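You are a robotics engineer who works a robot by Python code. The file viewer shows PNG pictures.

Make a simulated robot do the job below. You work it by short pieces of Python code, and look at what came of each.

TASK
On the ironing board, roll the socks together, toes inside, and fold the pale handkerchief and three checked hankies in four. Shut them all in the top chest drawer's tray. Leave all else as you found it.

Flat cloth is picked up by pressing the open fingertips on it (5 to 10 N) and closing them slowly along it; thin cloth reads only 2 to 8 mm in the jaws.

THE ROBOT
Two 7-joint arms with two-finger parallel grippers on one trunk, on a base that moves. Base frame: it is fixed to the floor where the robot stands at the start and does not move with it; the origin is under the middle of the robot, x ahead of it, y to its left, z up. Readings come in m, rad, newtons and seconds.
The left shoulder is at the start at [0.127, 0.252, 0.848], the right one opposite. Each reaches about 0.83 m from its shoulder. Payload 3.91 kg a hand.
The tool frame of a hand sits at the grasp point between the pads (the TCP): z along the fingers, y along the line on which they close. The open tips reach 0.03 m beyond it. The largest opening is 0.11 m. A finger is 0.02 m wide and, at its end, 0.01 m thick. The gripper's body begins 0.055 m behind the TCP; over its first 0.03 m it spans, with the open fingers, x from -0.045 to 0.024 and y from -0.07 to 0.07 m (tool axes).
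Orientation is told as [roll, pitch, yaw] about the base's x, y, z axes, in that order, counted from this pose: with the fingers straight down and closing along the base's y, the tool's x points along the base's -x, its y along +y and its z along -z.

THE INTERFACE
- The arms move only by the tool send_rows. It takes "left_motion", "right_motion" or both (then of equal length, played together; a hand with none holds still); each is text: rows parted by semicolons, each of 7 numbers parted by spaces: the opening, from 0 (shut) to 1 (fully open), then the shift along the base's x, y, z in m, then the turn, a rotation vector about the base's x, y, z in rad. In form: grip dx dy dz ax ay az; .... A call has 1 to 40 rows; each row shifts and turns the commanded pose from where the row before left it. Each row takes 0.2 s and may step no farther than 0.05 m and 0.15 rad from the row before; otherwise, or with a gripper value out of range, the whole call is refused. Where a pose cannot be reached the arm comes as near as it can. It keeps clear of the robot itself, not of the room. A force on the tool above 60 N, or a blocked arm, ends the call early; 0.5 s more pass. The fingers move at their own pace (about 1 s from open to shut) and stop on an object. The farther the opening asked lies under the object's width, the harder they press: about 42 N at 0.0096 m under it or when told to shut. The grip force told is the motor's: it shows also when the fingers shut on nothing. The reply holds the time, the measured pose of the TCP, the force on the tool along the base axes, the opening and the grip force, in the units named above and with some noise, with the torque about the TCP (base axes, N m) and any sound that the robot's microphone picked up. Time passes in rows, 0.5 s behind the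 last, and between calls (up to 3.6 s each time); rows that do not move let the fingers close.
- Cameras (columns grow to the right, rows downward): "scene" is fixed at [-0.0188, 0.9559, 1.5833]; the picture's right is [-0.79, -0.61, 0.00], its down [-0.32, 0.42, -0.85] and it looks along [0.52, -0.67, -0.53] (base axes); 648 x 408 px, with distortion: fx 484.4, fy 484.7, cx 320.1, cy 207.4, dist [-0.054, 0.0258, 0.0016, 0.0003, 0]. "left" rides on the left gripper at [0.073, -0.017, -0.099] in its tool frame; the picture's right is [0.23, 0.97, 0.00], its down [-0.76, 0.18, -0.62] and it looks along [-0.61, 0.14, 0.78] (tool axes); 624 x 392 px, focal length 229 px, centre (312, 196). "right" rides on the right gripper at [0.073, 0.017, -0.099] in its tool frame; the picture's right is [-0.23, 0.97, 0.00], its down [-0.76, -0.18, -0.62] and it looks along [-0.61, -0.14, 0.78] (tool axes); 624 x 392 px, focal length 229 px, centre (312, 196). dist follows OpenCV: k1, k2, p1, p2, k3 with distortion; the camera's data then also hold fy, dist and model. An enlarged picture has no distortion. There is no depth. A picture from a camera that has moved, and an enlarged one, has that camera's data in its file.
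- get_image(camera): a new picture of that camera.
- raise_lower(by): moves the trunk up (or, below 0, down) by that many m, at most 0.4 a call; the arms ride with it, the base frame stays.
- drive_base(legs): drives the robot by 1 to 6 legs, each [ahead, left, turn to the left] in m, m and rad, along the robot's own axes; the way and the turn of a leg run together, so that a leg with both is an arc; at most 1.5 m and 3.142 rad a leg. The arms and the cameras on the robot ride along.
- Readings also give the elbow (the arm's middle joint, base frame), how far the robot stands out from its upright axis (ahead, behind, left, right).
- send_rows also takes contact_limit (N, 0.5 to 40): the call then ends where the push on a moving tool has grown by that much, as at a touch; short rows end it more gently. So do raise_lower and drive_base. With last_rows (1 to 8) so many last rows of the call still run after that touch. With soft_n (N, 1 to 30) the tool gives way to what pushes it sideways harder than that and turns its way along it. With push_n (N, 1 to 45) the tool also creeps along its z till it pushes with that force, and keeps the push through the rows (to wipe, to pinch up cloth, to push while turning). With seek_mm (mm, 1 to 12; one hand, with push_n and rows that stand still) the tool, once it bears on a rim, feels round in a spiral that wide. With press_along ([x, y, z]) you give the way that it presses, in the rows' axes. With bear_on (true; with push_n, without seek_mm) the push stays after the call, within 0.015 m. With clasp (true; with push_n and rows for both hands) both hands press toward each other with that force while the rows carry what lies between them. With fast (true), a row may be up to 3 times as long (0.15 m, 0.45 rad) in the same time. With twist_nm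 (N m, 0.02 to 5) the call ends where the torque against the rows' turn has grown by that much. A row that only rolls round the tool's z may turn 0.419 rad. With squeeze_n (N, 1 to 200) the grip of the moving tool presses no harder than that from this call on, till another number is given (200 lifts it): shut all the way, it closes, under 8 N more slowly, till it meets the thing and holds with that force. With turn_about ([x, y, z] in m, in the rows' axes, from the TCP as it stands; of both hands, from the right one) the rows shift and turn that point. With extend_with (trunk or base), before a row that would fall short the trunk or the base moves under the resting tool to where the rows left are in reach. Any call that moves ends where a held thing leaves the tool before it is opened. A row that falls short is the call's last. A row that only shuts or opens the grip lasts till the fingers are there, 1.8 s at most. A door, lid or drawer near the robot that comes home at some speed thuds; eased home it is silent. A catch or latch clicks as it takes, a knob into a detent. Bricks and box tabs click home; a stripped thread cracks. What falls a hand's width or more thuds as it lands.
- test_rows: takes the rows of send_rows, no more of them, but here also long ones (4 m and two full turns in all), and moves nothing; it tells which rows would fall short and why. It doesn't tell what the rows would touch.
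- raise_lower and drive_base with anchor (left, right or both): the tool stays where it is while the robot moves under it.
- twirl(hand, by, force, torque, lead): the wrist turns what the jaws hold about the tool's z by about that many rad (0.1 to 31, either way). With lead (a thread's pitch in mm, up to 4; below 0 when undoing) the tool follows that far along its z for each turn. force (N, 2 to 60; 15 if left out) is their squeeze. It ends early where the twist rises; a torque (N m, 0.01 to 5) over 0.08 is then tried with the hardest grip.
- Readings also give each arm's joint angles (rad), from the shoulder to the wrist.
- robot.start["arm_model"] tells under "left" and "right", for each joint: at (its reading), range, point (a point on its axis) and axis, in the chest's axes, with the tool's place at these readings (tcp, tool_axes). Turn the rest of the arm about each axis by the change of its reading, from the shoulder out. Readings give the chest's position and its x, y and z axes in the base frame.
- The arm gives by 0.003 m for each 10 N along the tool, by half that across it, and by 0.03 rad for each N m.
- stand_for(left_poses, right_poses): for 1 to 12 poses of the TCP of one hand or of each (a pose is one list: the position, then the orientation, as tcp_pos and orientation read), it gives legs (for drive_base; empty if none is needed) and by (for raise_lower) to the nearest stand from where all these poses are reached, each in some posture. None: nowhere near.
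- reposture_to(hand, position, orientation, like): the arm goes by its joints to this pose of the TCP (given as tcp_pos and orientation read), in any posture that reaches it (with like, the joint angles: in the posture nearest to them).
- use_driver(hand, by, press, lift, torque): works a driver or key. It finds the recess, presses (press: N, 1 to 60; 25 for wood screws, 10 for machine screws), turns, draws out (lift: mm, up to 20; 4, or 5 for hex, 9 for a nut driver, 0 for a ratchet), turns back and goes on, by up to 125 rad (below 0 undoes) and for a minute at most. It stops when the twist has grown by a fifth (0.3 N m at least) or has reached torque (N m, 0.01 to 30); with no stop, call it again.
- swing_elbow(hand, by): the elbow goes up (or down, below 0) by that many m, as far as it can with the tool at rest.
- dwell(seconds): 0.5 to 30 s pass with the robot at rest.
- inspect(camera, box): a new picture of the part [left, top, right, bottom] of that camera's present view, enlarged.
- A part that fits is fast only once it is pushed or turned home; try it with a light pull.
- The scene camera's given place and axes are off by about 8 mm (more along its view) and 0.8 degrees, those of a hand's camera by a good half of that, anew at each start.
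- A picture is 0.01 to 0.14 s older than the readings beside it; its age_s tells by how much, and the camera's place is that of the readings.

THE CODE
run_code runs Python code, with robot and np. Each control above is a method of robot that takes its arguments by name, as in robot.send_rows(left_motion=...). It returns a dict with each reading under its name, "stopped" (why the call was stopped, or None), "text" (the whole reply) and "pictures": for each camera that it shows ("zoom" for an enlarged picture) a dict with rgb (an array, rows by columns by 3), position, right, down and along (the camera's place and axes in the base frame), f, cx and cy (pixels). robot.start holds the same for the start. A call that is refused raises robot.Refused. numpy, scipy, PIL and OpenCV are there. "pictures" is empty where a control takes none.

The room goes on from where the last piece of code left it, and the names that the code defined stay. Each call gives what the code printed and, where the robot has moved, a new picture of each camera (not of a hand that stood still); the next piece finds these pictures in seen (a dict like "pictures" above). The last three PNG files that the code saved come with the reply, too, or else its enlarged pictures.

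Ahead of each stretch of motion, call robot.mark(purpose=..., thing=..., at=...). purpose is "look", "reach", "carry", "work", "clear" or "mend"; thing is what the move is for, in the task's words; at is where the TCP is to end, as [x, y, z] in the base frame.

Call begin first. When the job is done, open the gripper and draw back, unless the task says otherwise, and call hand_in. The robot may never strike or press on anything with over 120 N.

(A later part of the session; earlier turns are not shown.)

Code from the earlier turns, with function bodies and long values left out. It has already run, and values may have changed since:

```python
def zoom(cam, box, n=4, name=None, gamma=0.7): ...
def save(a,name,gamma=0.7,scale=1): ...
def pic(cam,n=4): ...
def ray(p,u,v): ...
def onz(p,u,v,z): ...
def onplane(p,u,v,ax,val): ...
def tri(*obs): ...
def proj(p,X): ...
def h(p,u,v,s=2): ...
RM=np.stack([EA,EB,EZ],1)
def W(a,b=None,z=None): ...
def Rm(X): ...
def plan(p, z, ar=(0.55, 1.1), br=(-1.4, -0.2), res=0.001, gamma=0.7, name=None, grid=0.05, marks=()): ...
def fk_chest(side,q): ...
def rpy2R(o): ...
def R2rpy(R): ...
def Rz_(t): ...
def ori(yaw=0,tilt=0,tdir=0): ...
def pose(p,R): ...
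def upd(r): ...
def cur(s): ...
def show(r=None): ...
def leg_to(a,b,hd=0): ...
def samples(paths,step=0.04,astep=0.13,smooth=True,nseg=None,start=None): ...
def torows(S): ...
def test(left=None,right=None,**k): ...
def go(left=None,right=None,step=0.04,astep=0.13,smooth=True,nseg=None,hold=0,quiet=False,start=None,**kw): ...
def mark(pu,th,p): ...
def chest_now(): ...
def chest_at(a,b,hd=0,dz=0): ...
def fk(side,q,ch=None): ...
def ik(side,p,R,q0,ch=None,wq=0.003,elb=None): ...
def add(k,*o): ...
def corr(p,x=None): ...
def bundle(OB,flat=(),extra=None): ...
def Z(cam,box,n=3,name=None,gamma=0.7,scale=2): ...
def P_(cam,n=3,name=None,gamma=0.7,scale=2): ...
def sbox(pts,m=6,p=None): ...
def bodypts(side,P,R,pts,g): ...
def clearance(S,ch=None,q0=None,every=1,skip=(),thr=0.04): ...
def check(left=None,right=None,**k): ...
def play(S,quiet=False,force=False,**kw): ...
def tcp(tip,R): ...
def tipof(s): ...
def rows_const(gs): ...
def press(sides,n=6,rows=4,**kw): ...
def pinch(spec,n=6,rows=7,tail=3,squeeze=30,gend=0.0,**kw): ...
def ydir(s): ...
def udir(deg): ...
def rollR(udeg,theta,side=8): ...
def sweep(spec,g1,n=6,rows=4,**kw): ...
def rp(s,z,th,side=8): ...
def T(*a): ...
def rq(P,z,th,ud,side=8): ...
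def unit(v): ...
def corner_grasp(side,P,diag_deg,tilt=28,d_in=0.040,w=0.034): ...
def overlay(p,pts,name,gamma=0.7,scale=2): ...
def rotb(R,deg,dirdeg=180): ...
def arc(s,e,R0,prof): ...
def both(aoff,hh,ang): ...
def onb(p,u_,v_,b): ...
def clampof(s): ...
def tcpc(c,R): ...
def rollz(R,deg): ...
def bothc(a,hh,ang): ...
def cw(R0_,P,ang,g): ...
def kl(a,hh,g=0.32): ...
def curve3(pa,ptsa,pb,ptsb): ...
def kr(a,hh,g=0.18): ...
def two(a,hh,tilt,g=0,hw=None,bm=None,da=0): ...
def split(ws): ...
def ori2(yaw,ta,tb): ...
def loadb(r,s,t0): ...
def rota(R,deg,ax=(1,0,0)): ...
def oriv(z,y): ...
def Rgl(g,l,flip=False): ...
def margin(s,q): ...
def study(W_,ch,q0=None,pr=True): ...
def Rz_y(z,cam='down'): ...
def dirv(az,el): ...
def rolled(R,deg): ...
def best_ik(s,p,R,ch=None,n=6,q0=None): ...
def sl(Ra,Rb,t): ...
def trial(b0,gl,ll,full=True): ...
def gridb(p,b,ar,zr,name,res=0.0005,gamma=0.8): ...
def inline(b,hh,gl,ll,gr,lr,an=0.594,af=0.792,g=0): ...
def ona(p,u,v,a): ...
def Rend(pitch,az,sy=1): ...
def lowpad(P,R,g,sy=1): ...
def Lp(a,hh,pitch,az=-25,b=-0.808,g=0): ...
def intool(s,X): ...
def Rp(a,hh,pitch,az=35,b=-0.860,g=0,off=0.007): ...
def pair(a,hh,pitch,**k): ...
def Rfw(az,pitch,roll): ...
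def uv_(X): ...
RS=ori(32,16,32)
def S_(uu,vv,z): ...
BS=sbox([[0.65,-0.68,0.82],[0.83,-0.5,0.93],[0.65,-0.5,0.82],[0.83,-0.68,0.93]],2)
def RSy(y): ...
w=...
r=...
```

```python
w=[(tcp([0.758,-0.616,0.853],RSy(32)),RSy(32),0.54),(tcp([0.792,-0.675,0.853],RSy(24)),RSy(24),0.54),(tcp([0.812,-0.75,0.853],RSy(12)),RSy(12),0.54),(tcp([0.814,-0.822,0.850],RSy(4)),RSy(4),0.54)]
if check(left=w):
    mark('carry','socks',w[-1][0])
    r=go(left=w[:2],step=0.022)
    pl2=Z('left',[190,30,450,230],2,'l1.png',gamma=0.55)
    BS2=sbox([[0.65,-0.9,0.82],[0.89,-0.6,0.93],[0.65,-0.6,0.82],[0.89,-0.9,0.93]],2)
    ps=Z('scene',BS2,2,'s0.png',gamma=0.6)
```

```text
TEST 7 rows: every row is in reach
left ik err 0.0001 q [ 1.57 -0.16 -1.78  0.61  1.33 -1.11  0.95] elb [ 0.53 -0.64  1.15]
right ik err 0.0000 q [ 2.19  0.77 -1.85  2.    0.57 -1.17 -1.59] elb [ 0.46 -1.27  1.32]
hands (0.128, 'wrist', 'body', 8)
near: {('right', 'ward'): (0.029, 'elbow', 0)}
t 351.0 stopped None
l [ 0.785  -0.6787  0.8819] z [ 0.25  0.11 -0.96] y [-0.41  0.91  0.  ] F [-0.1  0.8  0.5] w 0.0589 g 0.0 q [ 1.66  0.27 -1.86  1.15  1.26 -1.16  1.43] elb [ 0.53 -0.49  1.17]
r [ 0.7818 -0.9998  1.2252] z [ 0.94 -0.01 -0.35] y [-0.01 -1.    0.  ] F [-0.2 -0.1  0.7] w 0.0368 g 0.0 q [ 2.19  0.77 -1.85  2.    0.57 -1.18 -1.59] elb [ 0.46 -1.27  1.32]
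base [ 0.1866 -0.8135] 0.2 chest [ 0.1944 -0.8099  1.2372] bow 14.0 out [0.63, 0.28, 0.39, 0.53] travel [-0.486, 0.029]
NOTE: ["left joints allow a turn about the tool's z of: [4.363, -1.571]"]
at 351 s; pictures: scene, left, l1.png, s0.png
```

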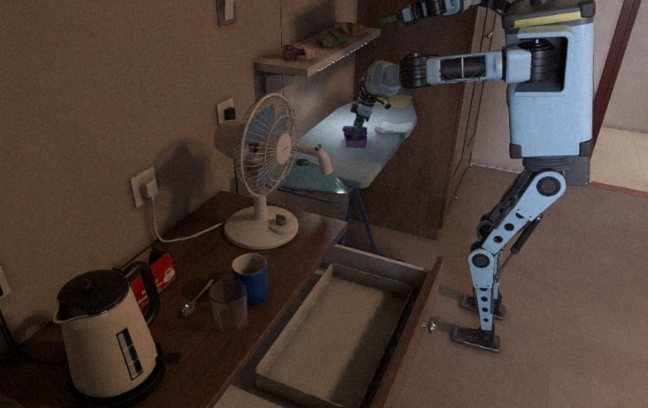

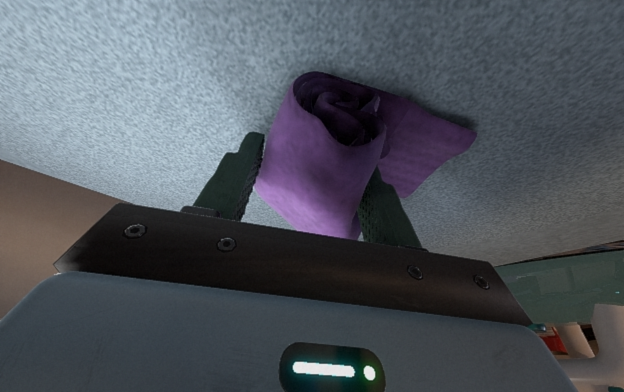

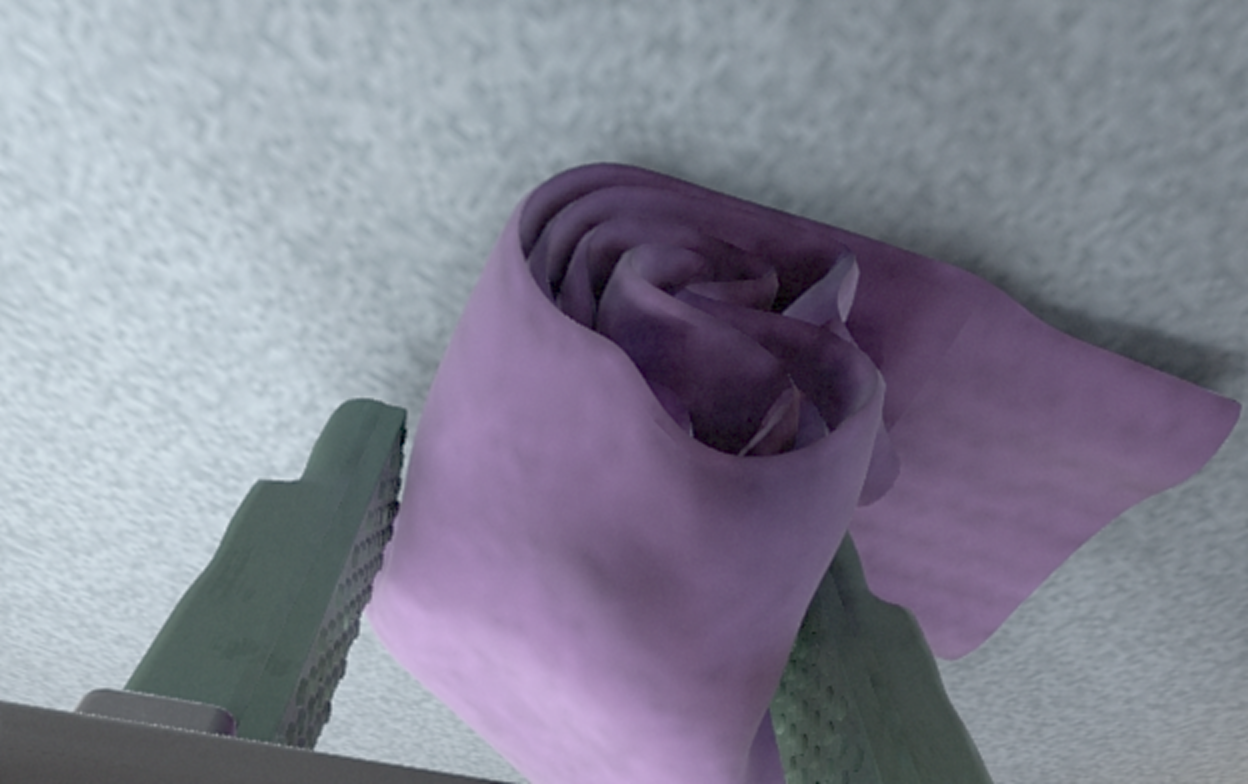

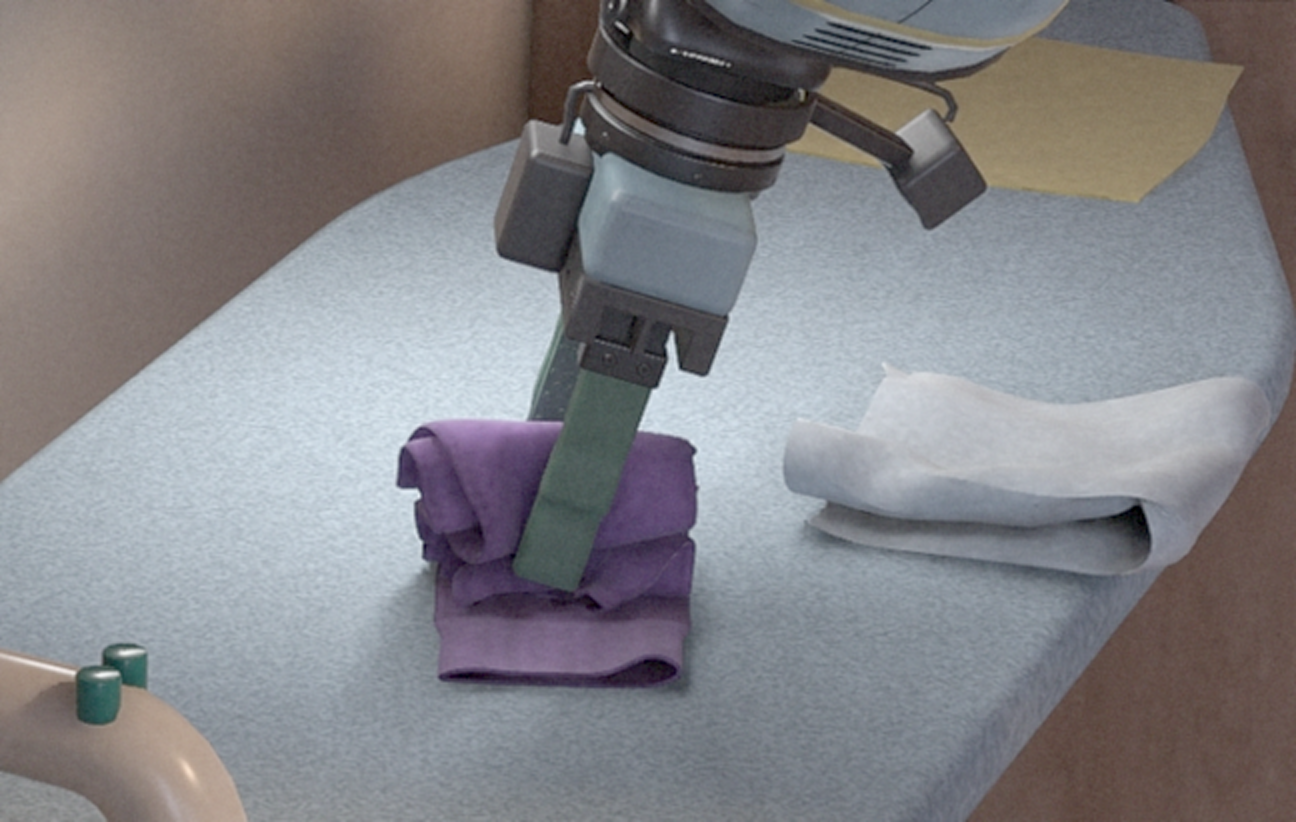

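```python
u=dirv(114,0);v=dirv(24,0);R0=RSy(24)
t0=tipof('left');print(uv_(t0))
for nm,(x,y,z) in dict(rear_near=(520,220,0.86),rear_far=(385,580,0.87),front_near=(882,390,0.865),cuff=(1240,402,0.838),cuff2=(955,658,0.836)).items():
    X=Rm(onz(pl2,x/2,y/2,z));print(nm,X,uv_(X))
print(uv_(T(h(pl2,1240,402),h(ps,682,668))[0]),uv_(Rm(onz(ps,440/2,680/2,0.835))))
def SP(c,th,g,dy=0,depth=0.014,R0=R0,v=v):
    """hand round a roll with centre c, leaned forward by th"""
    R=rota(R0,-th,v);Rr=RM.T@R
    return (tcp(np.array(c)+depth*Rr[:,2]+dy*Rr[:,1],R),R,g)
c=t0-0.014*(RM.T@R0)[:,2]+0.002*u;print(c)
w1=[SP(c,0,0.39),SP(c+0.011*u+[0,0,0.005],22,0.39),SP(c+0.023*u+[0,0,0.010],45,0.39)]
c2=c+0.024*u
w2=[SP(c2+[0,0,0.010],45,0.62,dy=-0.011),SP(c2+[0,0,0.006],22,0.78,dy=-0.003),SP(c2+[0,0,0.002],0,0.8),SP(c2+[0,0,0.006],-22,0.72)]
check(left=w1+w2)
```

```text
[-0.9393  0.4494  0.8531]
rear_near [ 0.7552 -0.7138  0.86  ] [-0.9593  0.3995  0.86  ]
rear_far [ 0.8111 -0.701   0.87  ] [-0.9703  0.4559  0.87  ]
front_near [ 0.7424 -0.6683  0.865 ] [-0.9125  0.4064  0.865 ]
cuff [ 0.7204 -0.6055  0.838 ] [-0.8462  0.4118  0.838 ]
cuff2 [ 0.7909 -0.5773  0.836 ] [-0.8491  0.4878  0.836 ]
[-0.8515  0.4063  0.8435] [-0.8567  0.4776  0.835 ]
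[ 0.7883 -0.675   0.8665]
TEST 19 rows: every row is in reach
left ik err 0.0000 q [ 1.66  0.08 -1.94  0.9   1.3  -1.46  1.28] elb [ 0.54 -0.56  1.17]
right ik err 0.0000 q [ 2.19  0.77 -1.85  2.    0.57 -1.18 -1.59] elb [ 0.46 -1.27  1.32]
hands (0.189, 'wrist', 'body', 20)
near: {('left', 'board'): (0.039, 'body', 8), ('right', 'ward'): (0.029, 'elbow', 19)}
at 351 s; pictures: scene
```

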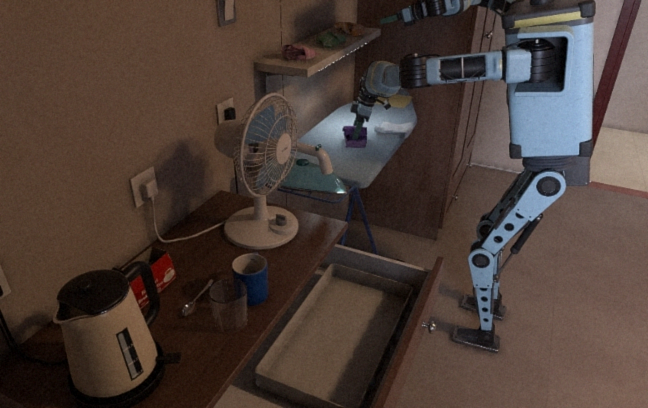

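```python
mark('mend','socks',w1[-1][0])
r=go(left=w1,nseg=[1,0,0],astep=0.1,squeeze_n=20)
pl2=Z('left',[190,30,490,250],2,'l1.png',gamma=0.55)
ps=Z('scene',BS2,2,'s0.png',gamma=0.6)
```

```text
t 353.8 stopped None
l [ 0.7701 -0.6453  0.8871] z [ 0.52 -0.51 -0.68] y [-0.29  0.64 -0.71] F [0.3 0.8 0.5] w 0.0432 g 0.1 q [ 1.44  0.73 -1.67  1.51  1.18 -0.39  1.46] elb [ 0.46 -0.36  1.13]
r [ 0.7819 -0.9998  1.225 ] z [ 0.94 -0.01 -0.35] y [-0.01 -1.    0.  ] F [-0.1 -0.6  0.9] w 0.0368 g 0.0 q [ 2.19  0.77 -1.85  2.    0.57 -1.17 -1.59] elb [ 0.46 -1.27  1.32]
base [ 0.1866 -0.8135] 0.2 chest [ 0.1939 -0.8098  1.2383] bow 13.9 out [0.63, 0.28, 0.52, 0.53] travel [-0.486, 0.029]
NOTE: ["left joints allow a turn about the tool's z of: [6.283, -2.618]"]
at 354 s; pictures: scene, left, l1.png, s0.png
```

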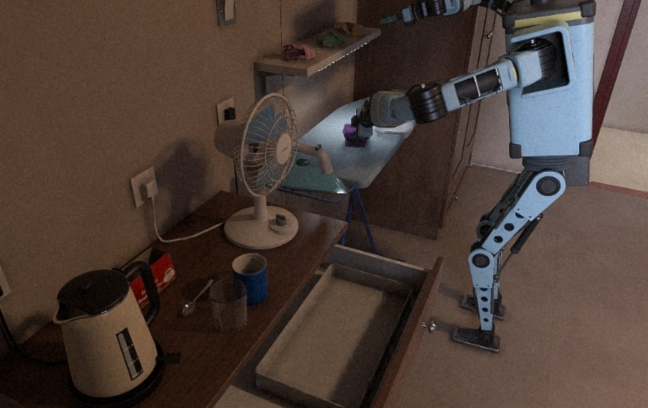

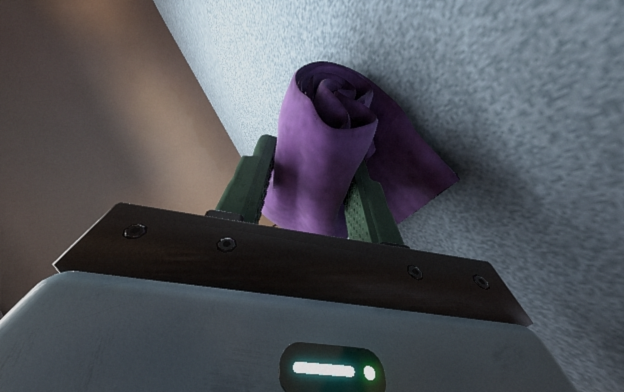

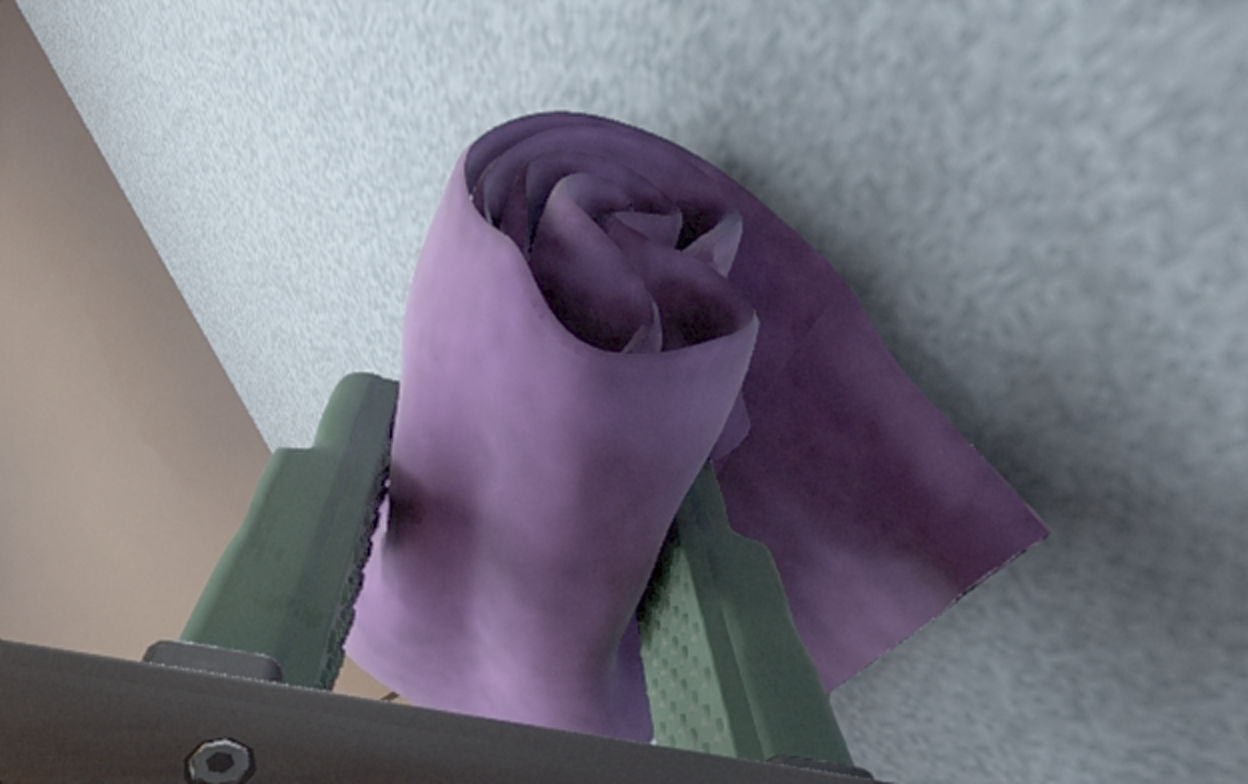

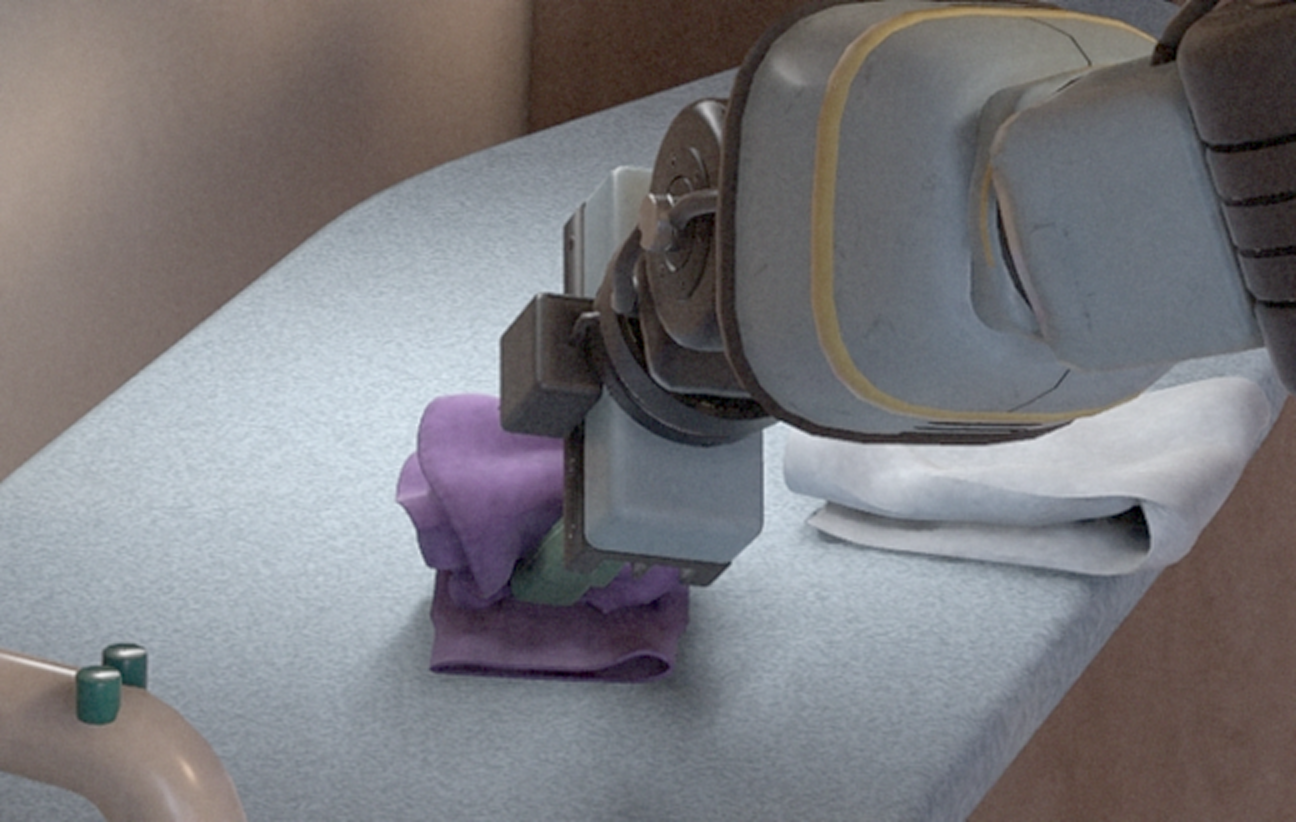

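```python
mark('mend','socks',w2[-1][0])
r=go(left=w2,nseg=[2,0,0,0],astep=0.14,squeeze_n=200)
pl2=Z('left',[190,30,490,250],2,'l1.png',gamma=0.55)
ps=Z('scene',BS2,2,'s0.png',gamma=0.6)
```

```text
t 356.6 stopped None
l [ 0.7775 -0.661   0.8877] z [ 0.11  0.44 -0.89] y [-0.38  0.85  0.38] F [ 2.2 -0.9  3. ] w 0.0797 g 0.2 q [ 1.66  0.08 -1.94  0.9   1.3  -1.46  1.28] elb [ 0.54 -0.56  1.17]
r [ 0.7815 -1.0003  1.2251] z [ 0.94 -0.01 -0.35] y [-0.01 -1.    0.  ] F [-0.4 -0.4  0.6] w 0.0368 g 0.0 q [ 2.19  0.77 -1.85  2.    0.57 -1.18 -1.59] elb [ 0.46 -1.27  1.32]
base [ 0.1866 -0.8135] 0.2 chest [ 0.194  -0.81    1.2379] bow 13.9 out [0.63, 0.28, 0.33, 0.53] travel [-0.486, 0.029]
NOTE: ["left joints allow a turn about the tool's z of: [4.189, -1.745]"]
at 357 s; pictures: scene, left, l1.png, s0.png
```

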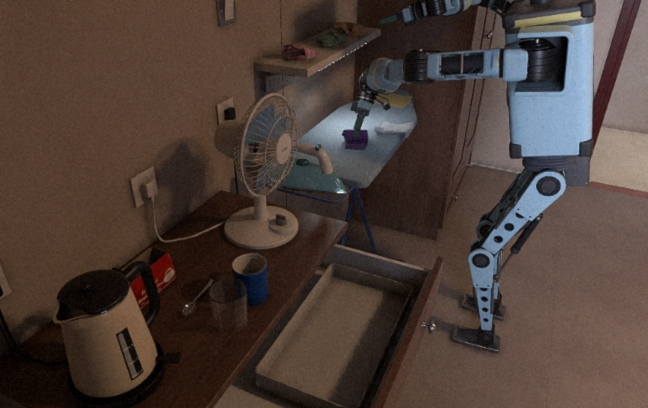

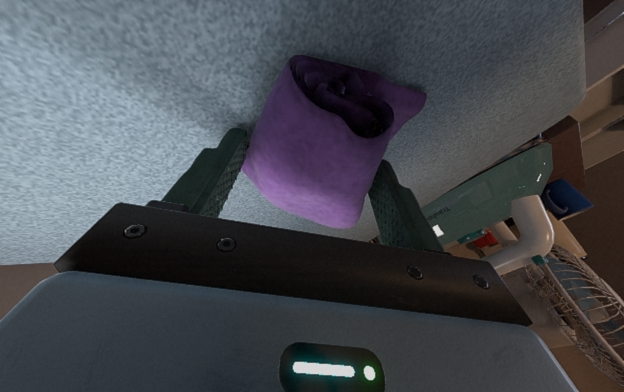

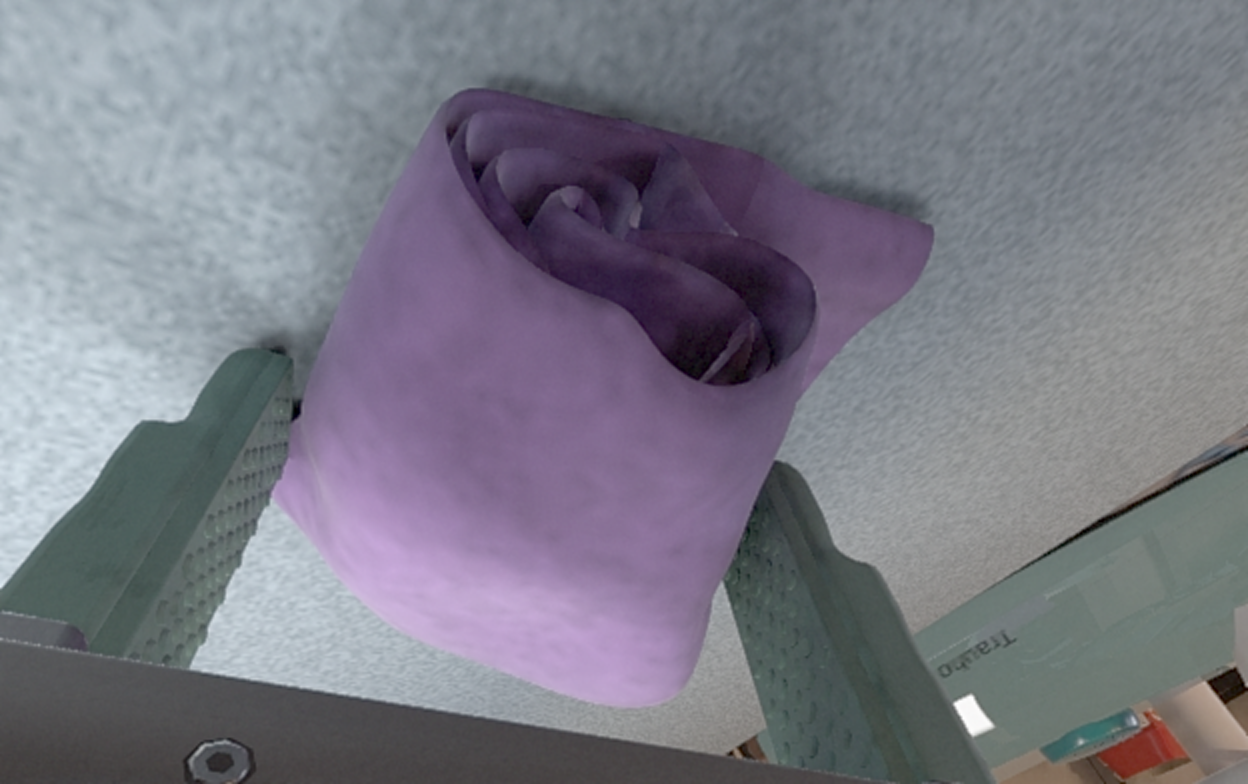

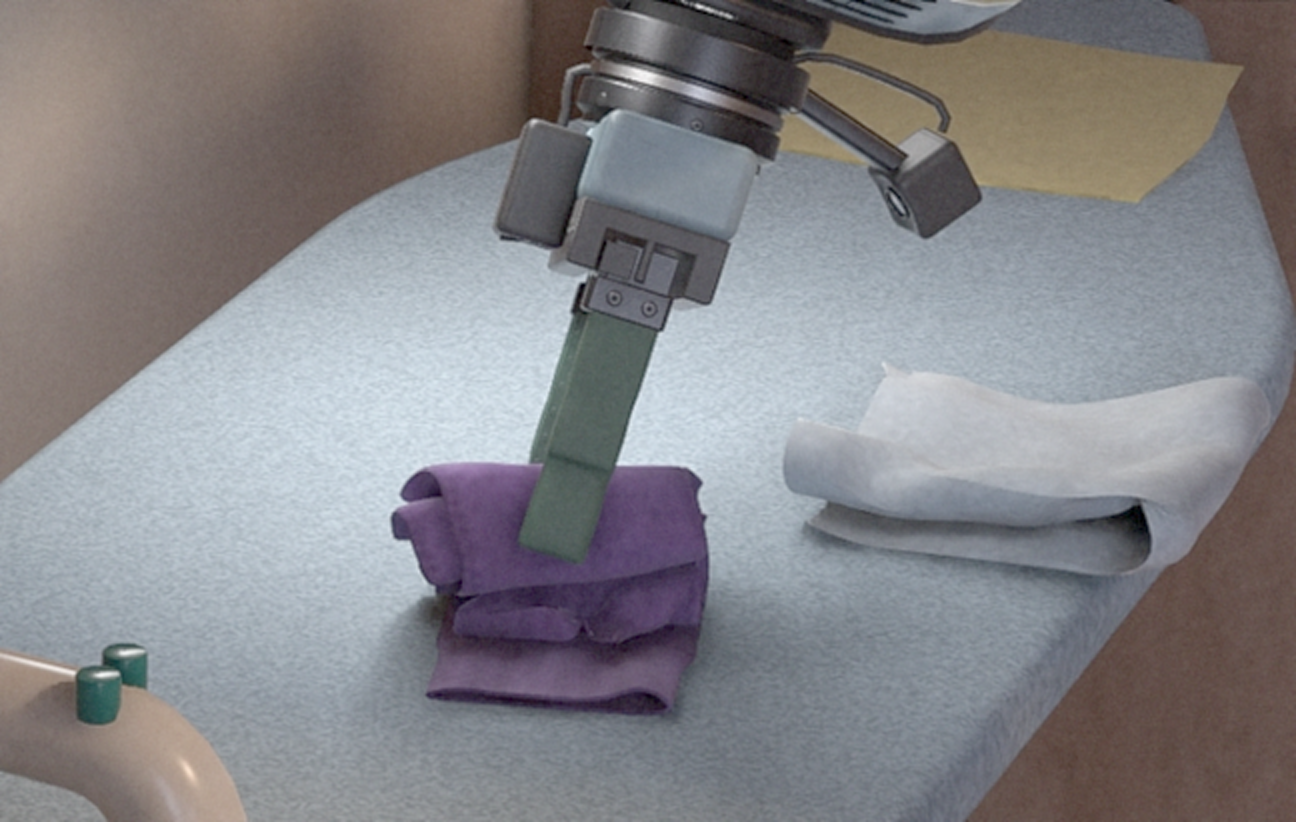

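```python
print(uv_(tipof('left')))
for nm,(x,y,z) in dict(rear_near=(448,105,0.846),rear_far=(280,490,0.855),front_near=(816,310,0.868),front_far=(690,670,0.872),cuff=(933,228,0.836),innercuff=(668,146,0.845)).items():
    X=Rm(onz(pl2,x/2,y/2,z));print(nm,X,uv_(X))
print(uv_(T(h(pl2,933,228),h(ps,670,710))[0]),uv_(Rm(onz(ps,427/2,693/2,0.835))))
print('front near top',uv_(T(h(pl2,700,384),h(ps,695,470))[0]),T(h(pl2,700,384),h(ps,695,470))[1])
pl3=Z('left',[270,45,430,145],4,'l2.png',gamma=0.45)
```

```text
[-0.9093  0.4499  0.861 ]
rear_near [ 0.7392 -0.6883  0.846 ] [-0.9294  0.3953  0.846 ]
rear_far [ 0.805  -0.6846  0.855 ] [-0.9528  0.4569  0.855 ]
front_near [ 0.7306 -0.6317  0.868 ] [-0.8742  0.4105  0.868 ]
front_far [ 0.8274 -0.5573  0.872 ] [-0.8457  0.5292  0.872 ]
cuff [ 0.7153 -0.5816  0.836 ] [-0.8223  0.4169  0.836 ]
innercuff [ 0.7287 -0.6551  0.845 ] [-0.8949  0.3993  0.845 ]
[-0.8281  0.4115  0.8402] [-0.847   0.4819  0.835 ]
front near top [-0.9066  0.4017  0.8867] [0.0034, 0.0034]
at 357 s; pictures: l2.png
```

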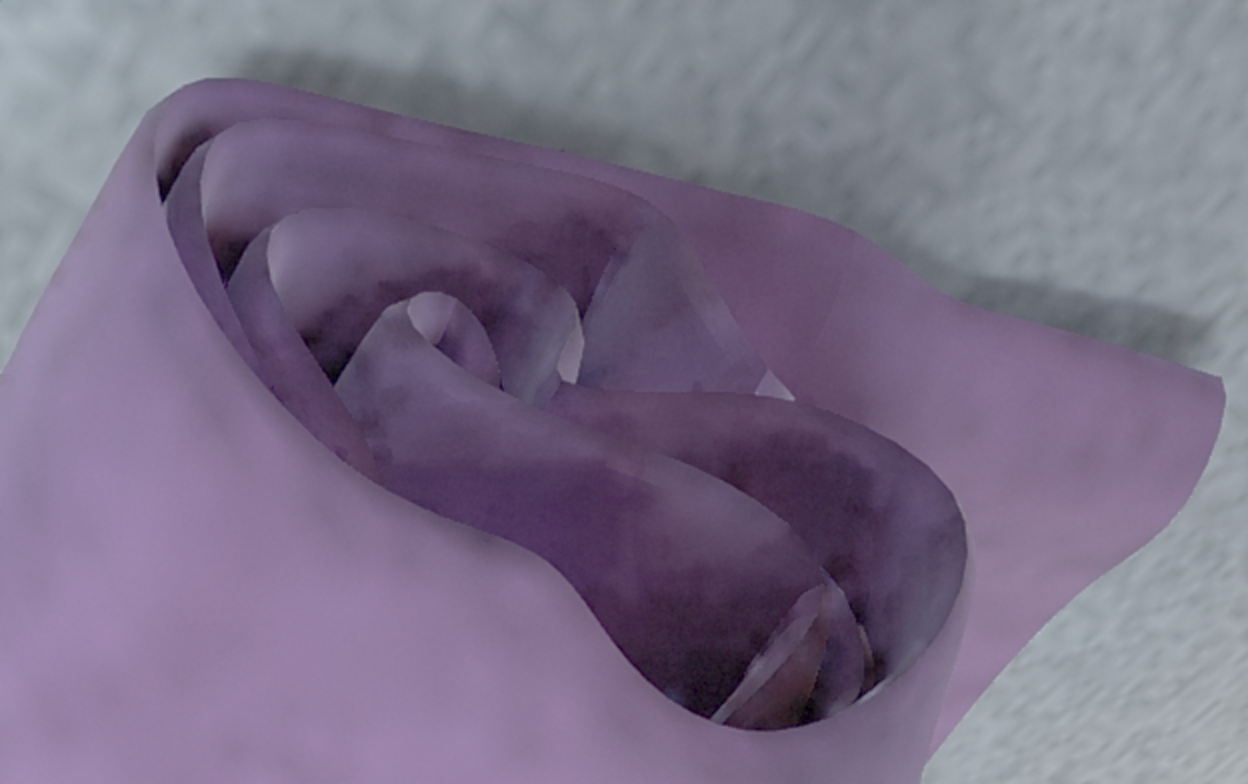

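```python
def ST_(tip,yaw,th,g):
    R=rota(RSy(yaw),-th,dirv(yaw,0));return (tcp(tip,R),R,g)
t0=tipof('left');print(t0)
w=[ST_(t0+[0,0,0.002]+0.003*u,24,-22,0.27)]
wc=[ST_([0.795,-0.675,0.866],22,-8,0.27),ST_([0.812,-0.735,0.867],14,12,0.27),ST_([0.824,-0.81,0.868],7,36,0.27),ST_([0.828,-0.885,0.868],4,59,0.27)]
if check(left=w+wc):
    mark('mend','socks',w[-1][0])
    r=go(left=w,nseg=[4],hold=2,squeeze_n=20)
    pl2=Z('left',[190,30,490,250],2,'l1.png',gamma=0.55)
    ps=Z('scene',BS2,2,'s0.png',gamma=0.6)
```

```text
[ 0.7809 -0.6477  0.861 ]
TEST 14 rows: every row is in reach
left ik err 0.0001 q [ 1.23  0.07 -1.15  0.73  1.87 -0.62  0.24] elb [ 0.5  -0.56  1.06]
right ik err 0.0000 q [ 2.19  0.77 -1.85  2.    0.57 -1.17 -1.59] elb [ 0.46 -1.27  1.32]
hands (0.188, 'wrist', 'body', 0)
near: {('left', 'board'): (0.015, 'body', 14), ('right', 'ward'): (0.029, 'elbow', 14)}
t 358.3 stopped None
l [ 0.7757 -0.657   0.8893] z [ 0.1   0.44 -0.89] y [-0.38  0.85  0.37] F [0.4 0.4 0.7] w 0.048 g 0.6 q [ 1.67  0.1  -1.94  0.93  1.3  -1.46  1.29] elb [ 0.54 -0.55  1.17]
r [ 0.7817 -1.      1.2249] z [ 0.94 -0.01 -0.35] y [-0.01 -1.    0.  ] F [-0.2 -0.3  0.8] w 0.0368 g 0.0 q [ 2.19  0.77 -1.85  2.    0.57 -1.18 -1.59] elb [ 0.46 -1.27  1.32]
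base [ 0.1866 -0.8135] 0.2 chest [ 0.1942 -0.8096  1.2378] bow 14.0 out [0.63, 0.28, 0.33, 0.53] travel [-0.486, 0.029]
NOTE: ["left joints allow a turn about the tool's z of: [4.189, -1.745]"]
at 359 s; pictures: scene, left, l1.png, s0.png
```

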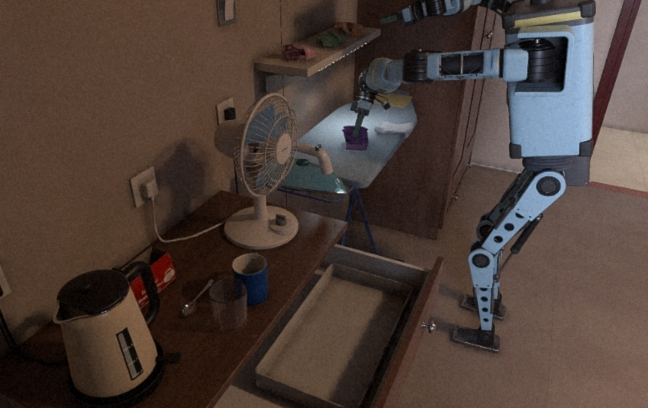

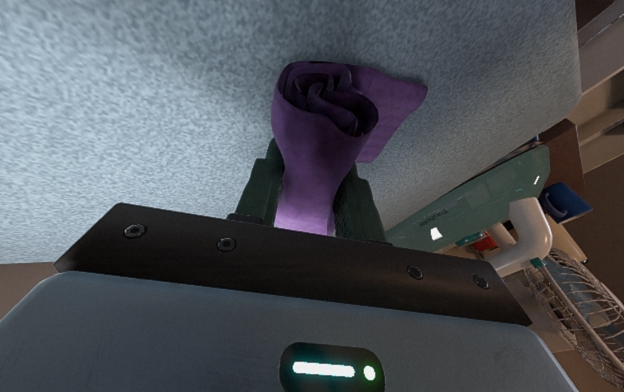

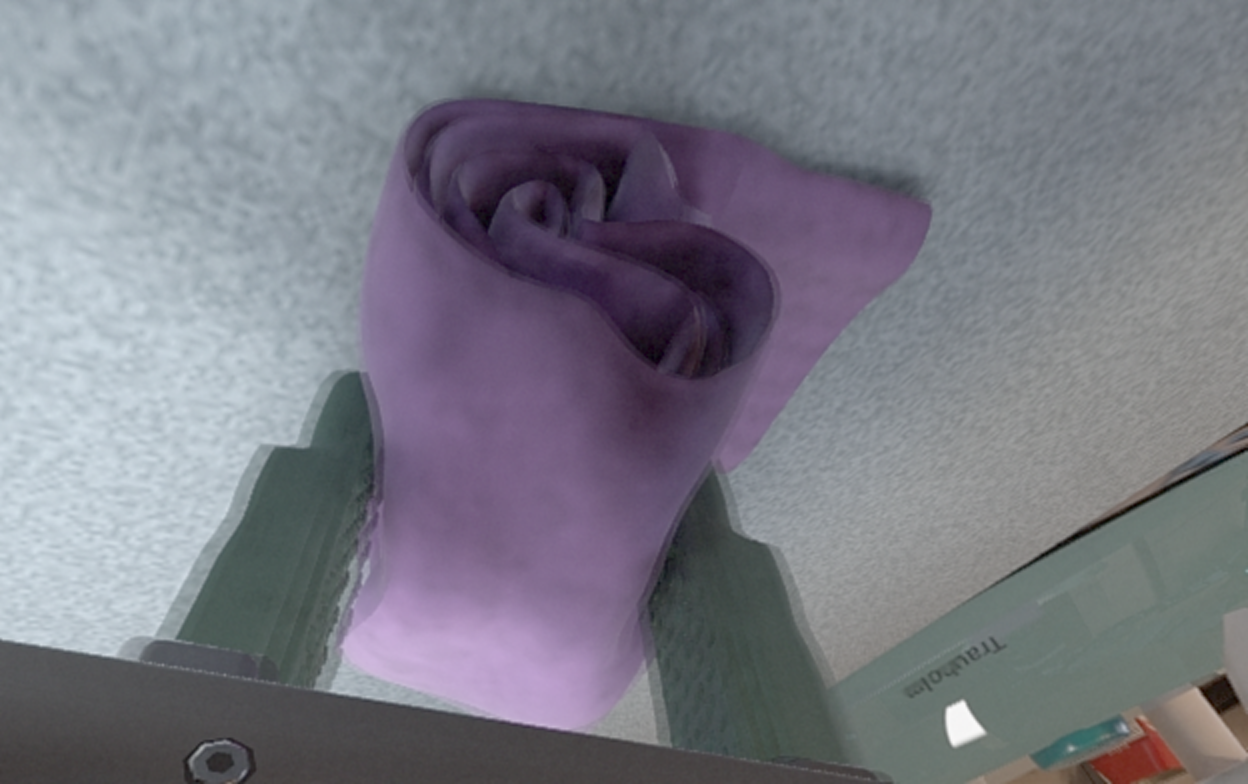

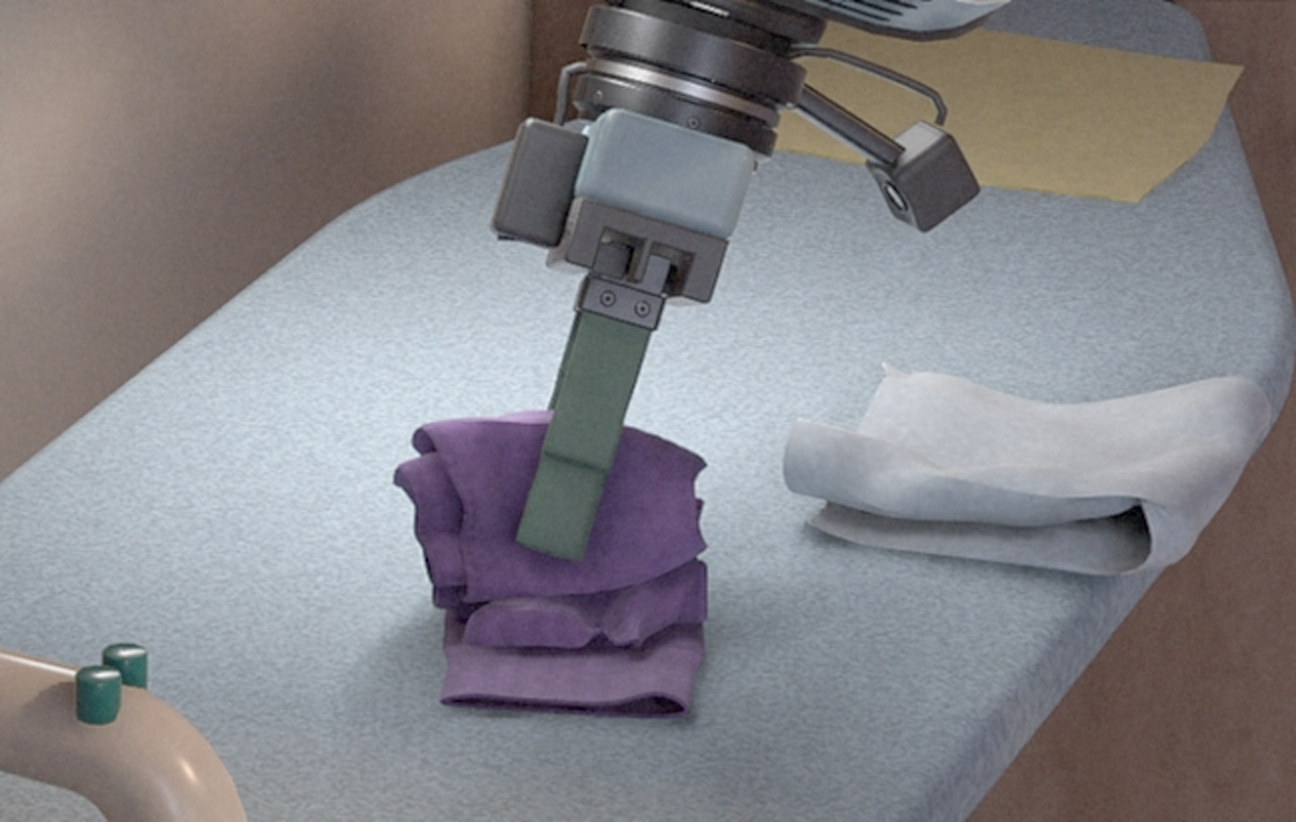

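```python
mark('carry','socks',wc[-1][0])
r=go(left=wc,step=0.025,astep=0.12,contact_limit=None) if False else go(left=wc,step=0.025,astep=0.12)
pl2=Z('left',[190,20,490,250],2,'l1.png',gamma=0.55)
BS3=sbox([[0.7,-0.95,0.82],[0.9,-0.68,0.93],[0.7,-0.68,0.82],[0.9,-0.95,0.93]],2)
ps=Z('scene',BS3,2,'s0.png',gamma=0.6)
```

```text
t 362.9 stopped None
l [ 0.8183 -0.8611  0.8831] z [ 0.33 -0.8  -0.5 ] y [-0.03  0.51 -0.86] F [0.2 1.8 2.7] w 0.0294 g 0.0 q [ 1.23  0.06 -1.15  0.72  1.89 -0.63  0.22] elb [ 0.5  -0.56  1.06]
r [ 0.7815 -0.9998  1.2251] z [ 0.94 -0.01 -0.35] y [-0.01 -1.    0.  ] F [-0.2 -0.1  1.2] w 0.0368 g 0.0 q [ 2.19  0.77 -1.85  2.    0.57 -1.18 -1.59] elb [ 0.46 -1.27  1.32]
base [ 0.1866 -0.8135] 0.2 chest [ 0.194  -0.8096  1.2379] bow 13.9 out [0.65, 0.28, 0.32, 0.53] travel [-0.486, 0.029]
NOTE: ["left joints allow a turn about the tool's z of: [3.142, -3.142]"]
at 363 s; pictures: scene, left, l1.png, s0.png
```

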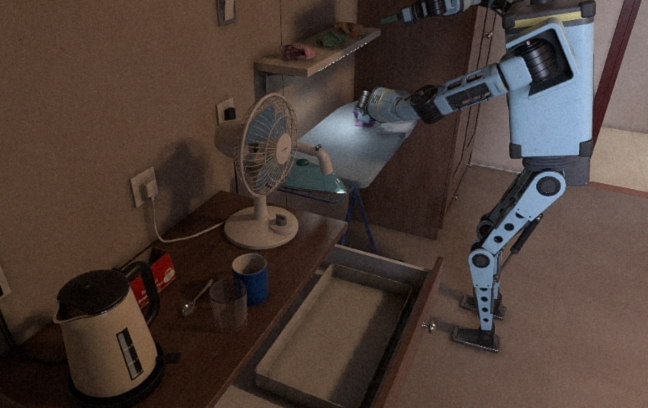

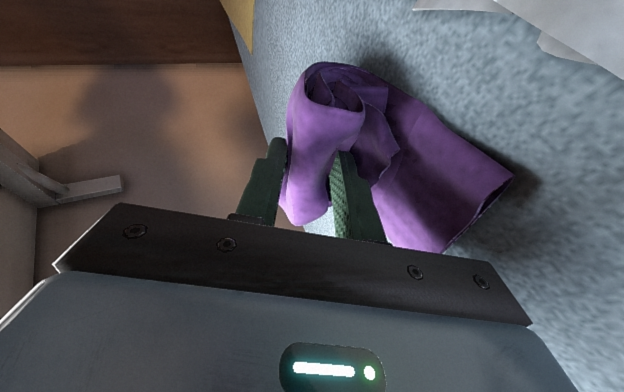

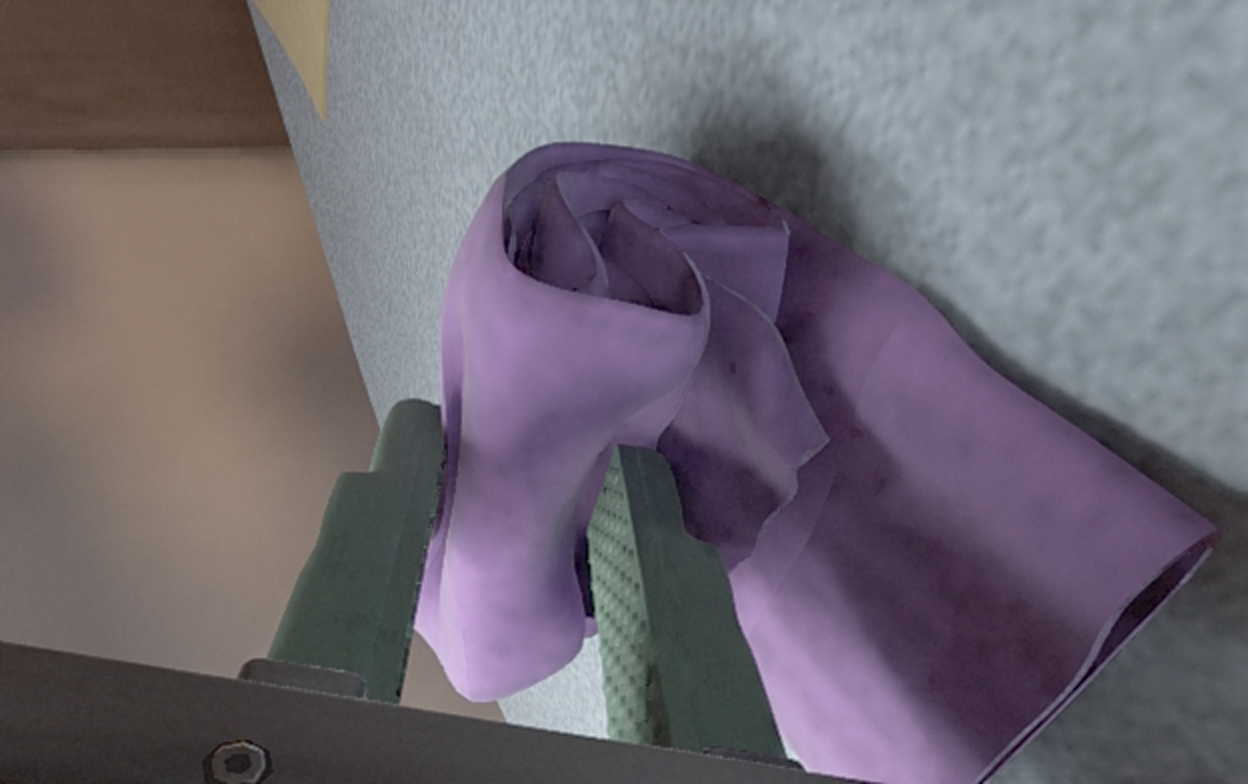

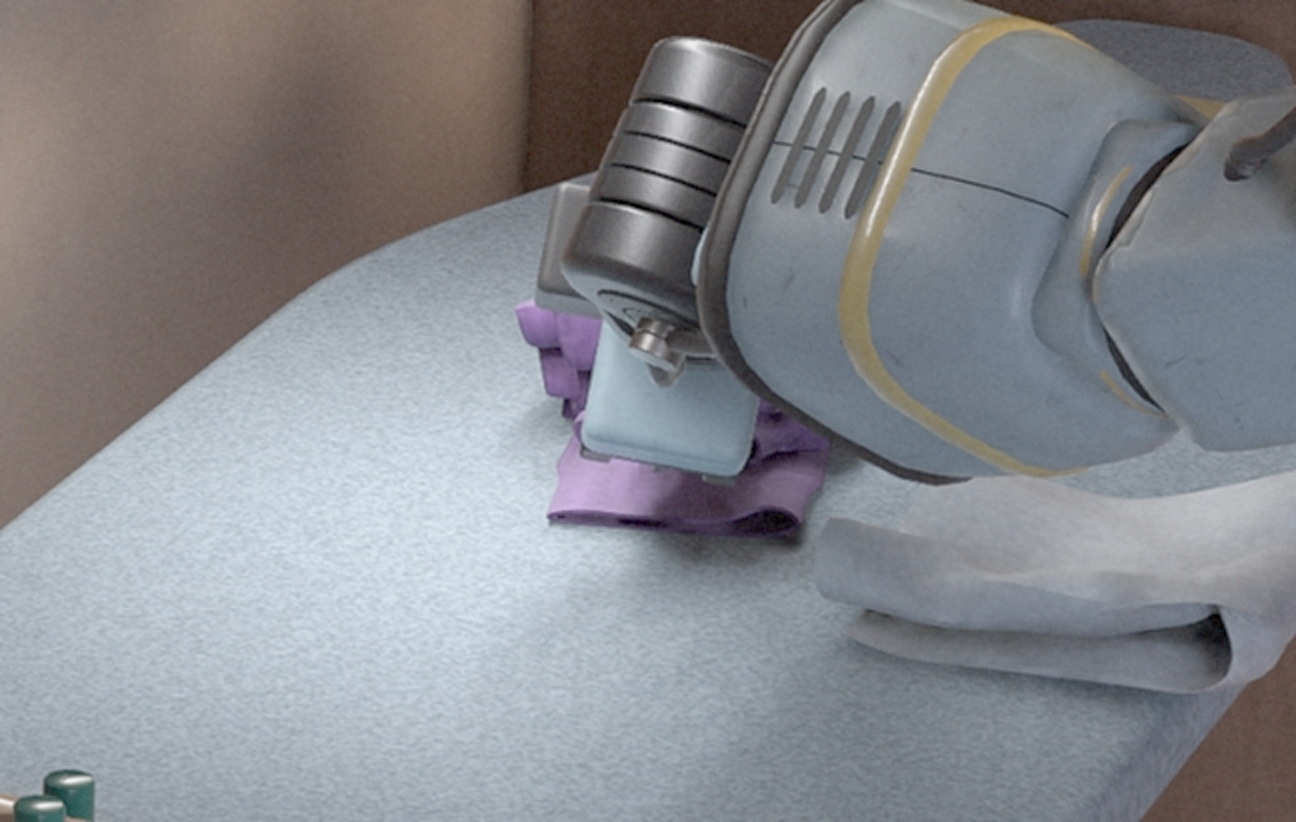

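```python
print(tipof('left'))
for nm,(x,y,z) in dict(cuff=(1215,535,0.838),edge1=(985,365,0.834),edge2=(905,283,0.836),edge3=(785,220,0.838)).items(): print(nm,Rm(onz(pl2,x/2,y/2,z)))
print(T(h(pl2,1215,535),h(ps,800,522)),Rm(onz(ps,548/2,518/2,0.835)))
for nm,(x,y) in dict(a=(785,220),b=(680,160),c=(560,143),d=(505,180),e=(510,255),f=(600,300),g=(705,305),hh=(690,258),i=(615,203),j=(557,178),k=(828,440),l=(788,228)).items(): print(nm,ona(pl2,x/2,y/2,0.775))
pl3=Z('left',[260,45,440,165],4,'l2.png',gamma=0.45)
pR=P_('right',2,'r0.png')
```

```text
[ 0.8281 -0.8853  0.8682]
cuff [ 0.764  -0.8159  0.838 ]
edge1 [ 0.7717 -0.8485  0.834 ]
edge2 [ 0.7711 -0.8641  0.836 ]
edge3 [ 0.7769 -0.8859  0.838 ]
(array([ 0.7601, -0.8159,  0.8412]), [0.0022, 0.0022]) [ 0.8308 -0.7984  0.835 ]
a [ 0.775  -0.8835  0.8412]
b [ 0.775  -0.8983  0.8515]
c [ 0.775  -0.9028  0.8702]
d [ 0.775  -0.8949  0.8827]
e [ 0.775  -0.8806  0.8887]
f [ 0.775  -0.8715  0.8807]
g [ 0.775  -0.8686  0.8663]
hh [ 0.775  -0.8773  0.8631]
i [ 0.775  -0.8892  0.8685]
j [ 0.775  -0.895   0.8747]
k [ 0.775  -0.845   0.8633]
l [ 0.775  -0.8817  0.8419]
at 363 s; pictures: l2.png, r0.png
```

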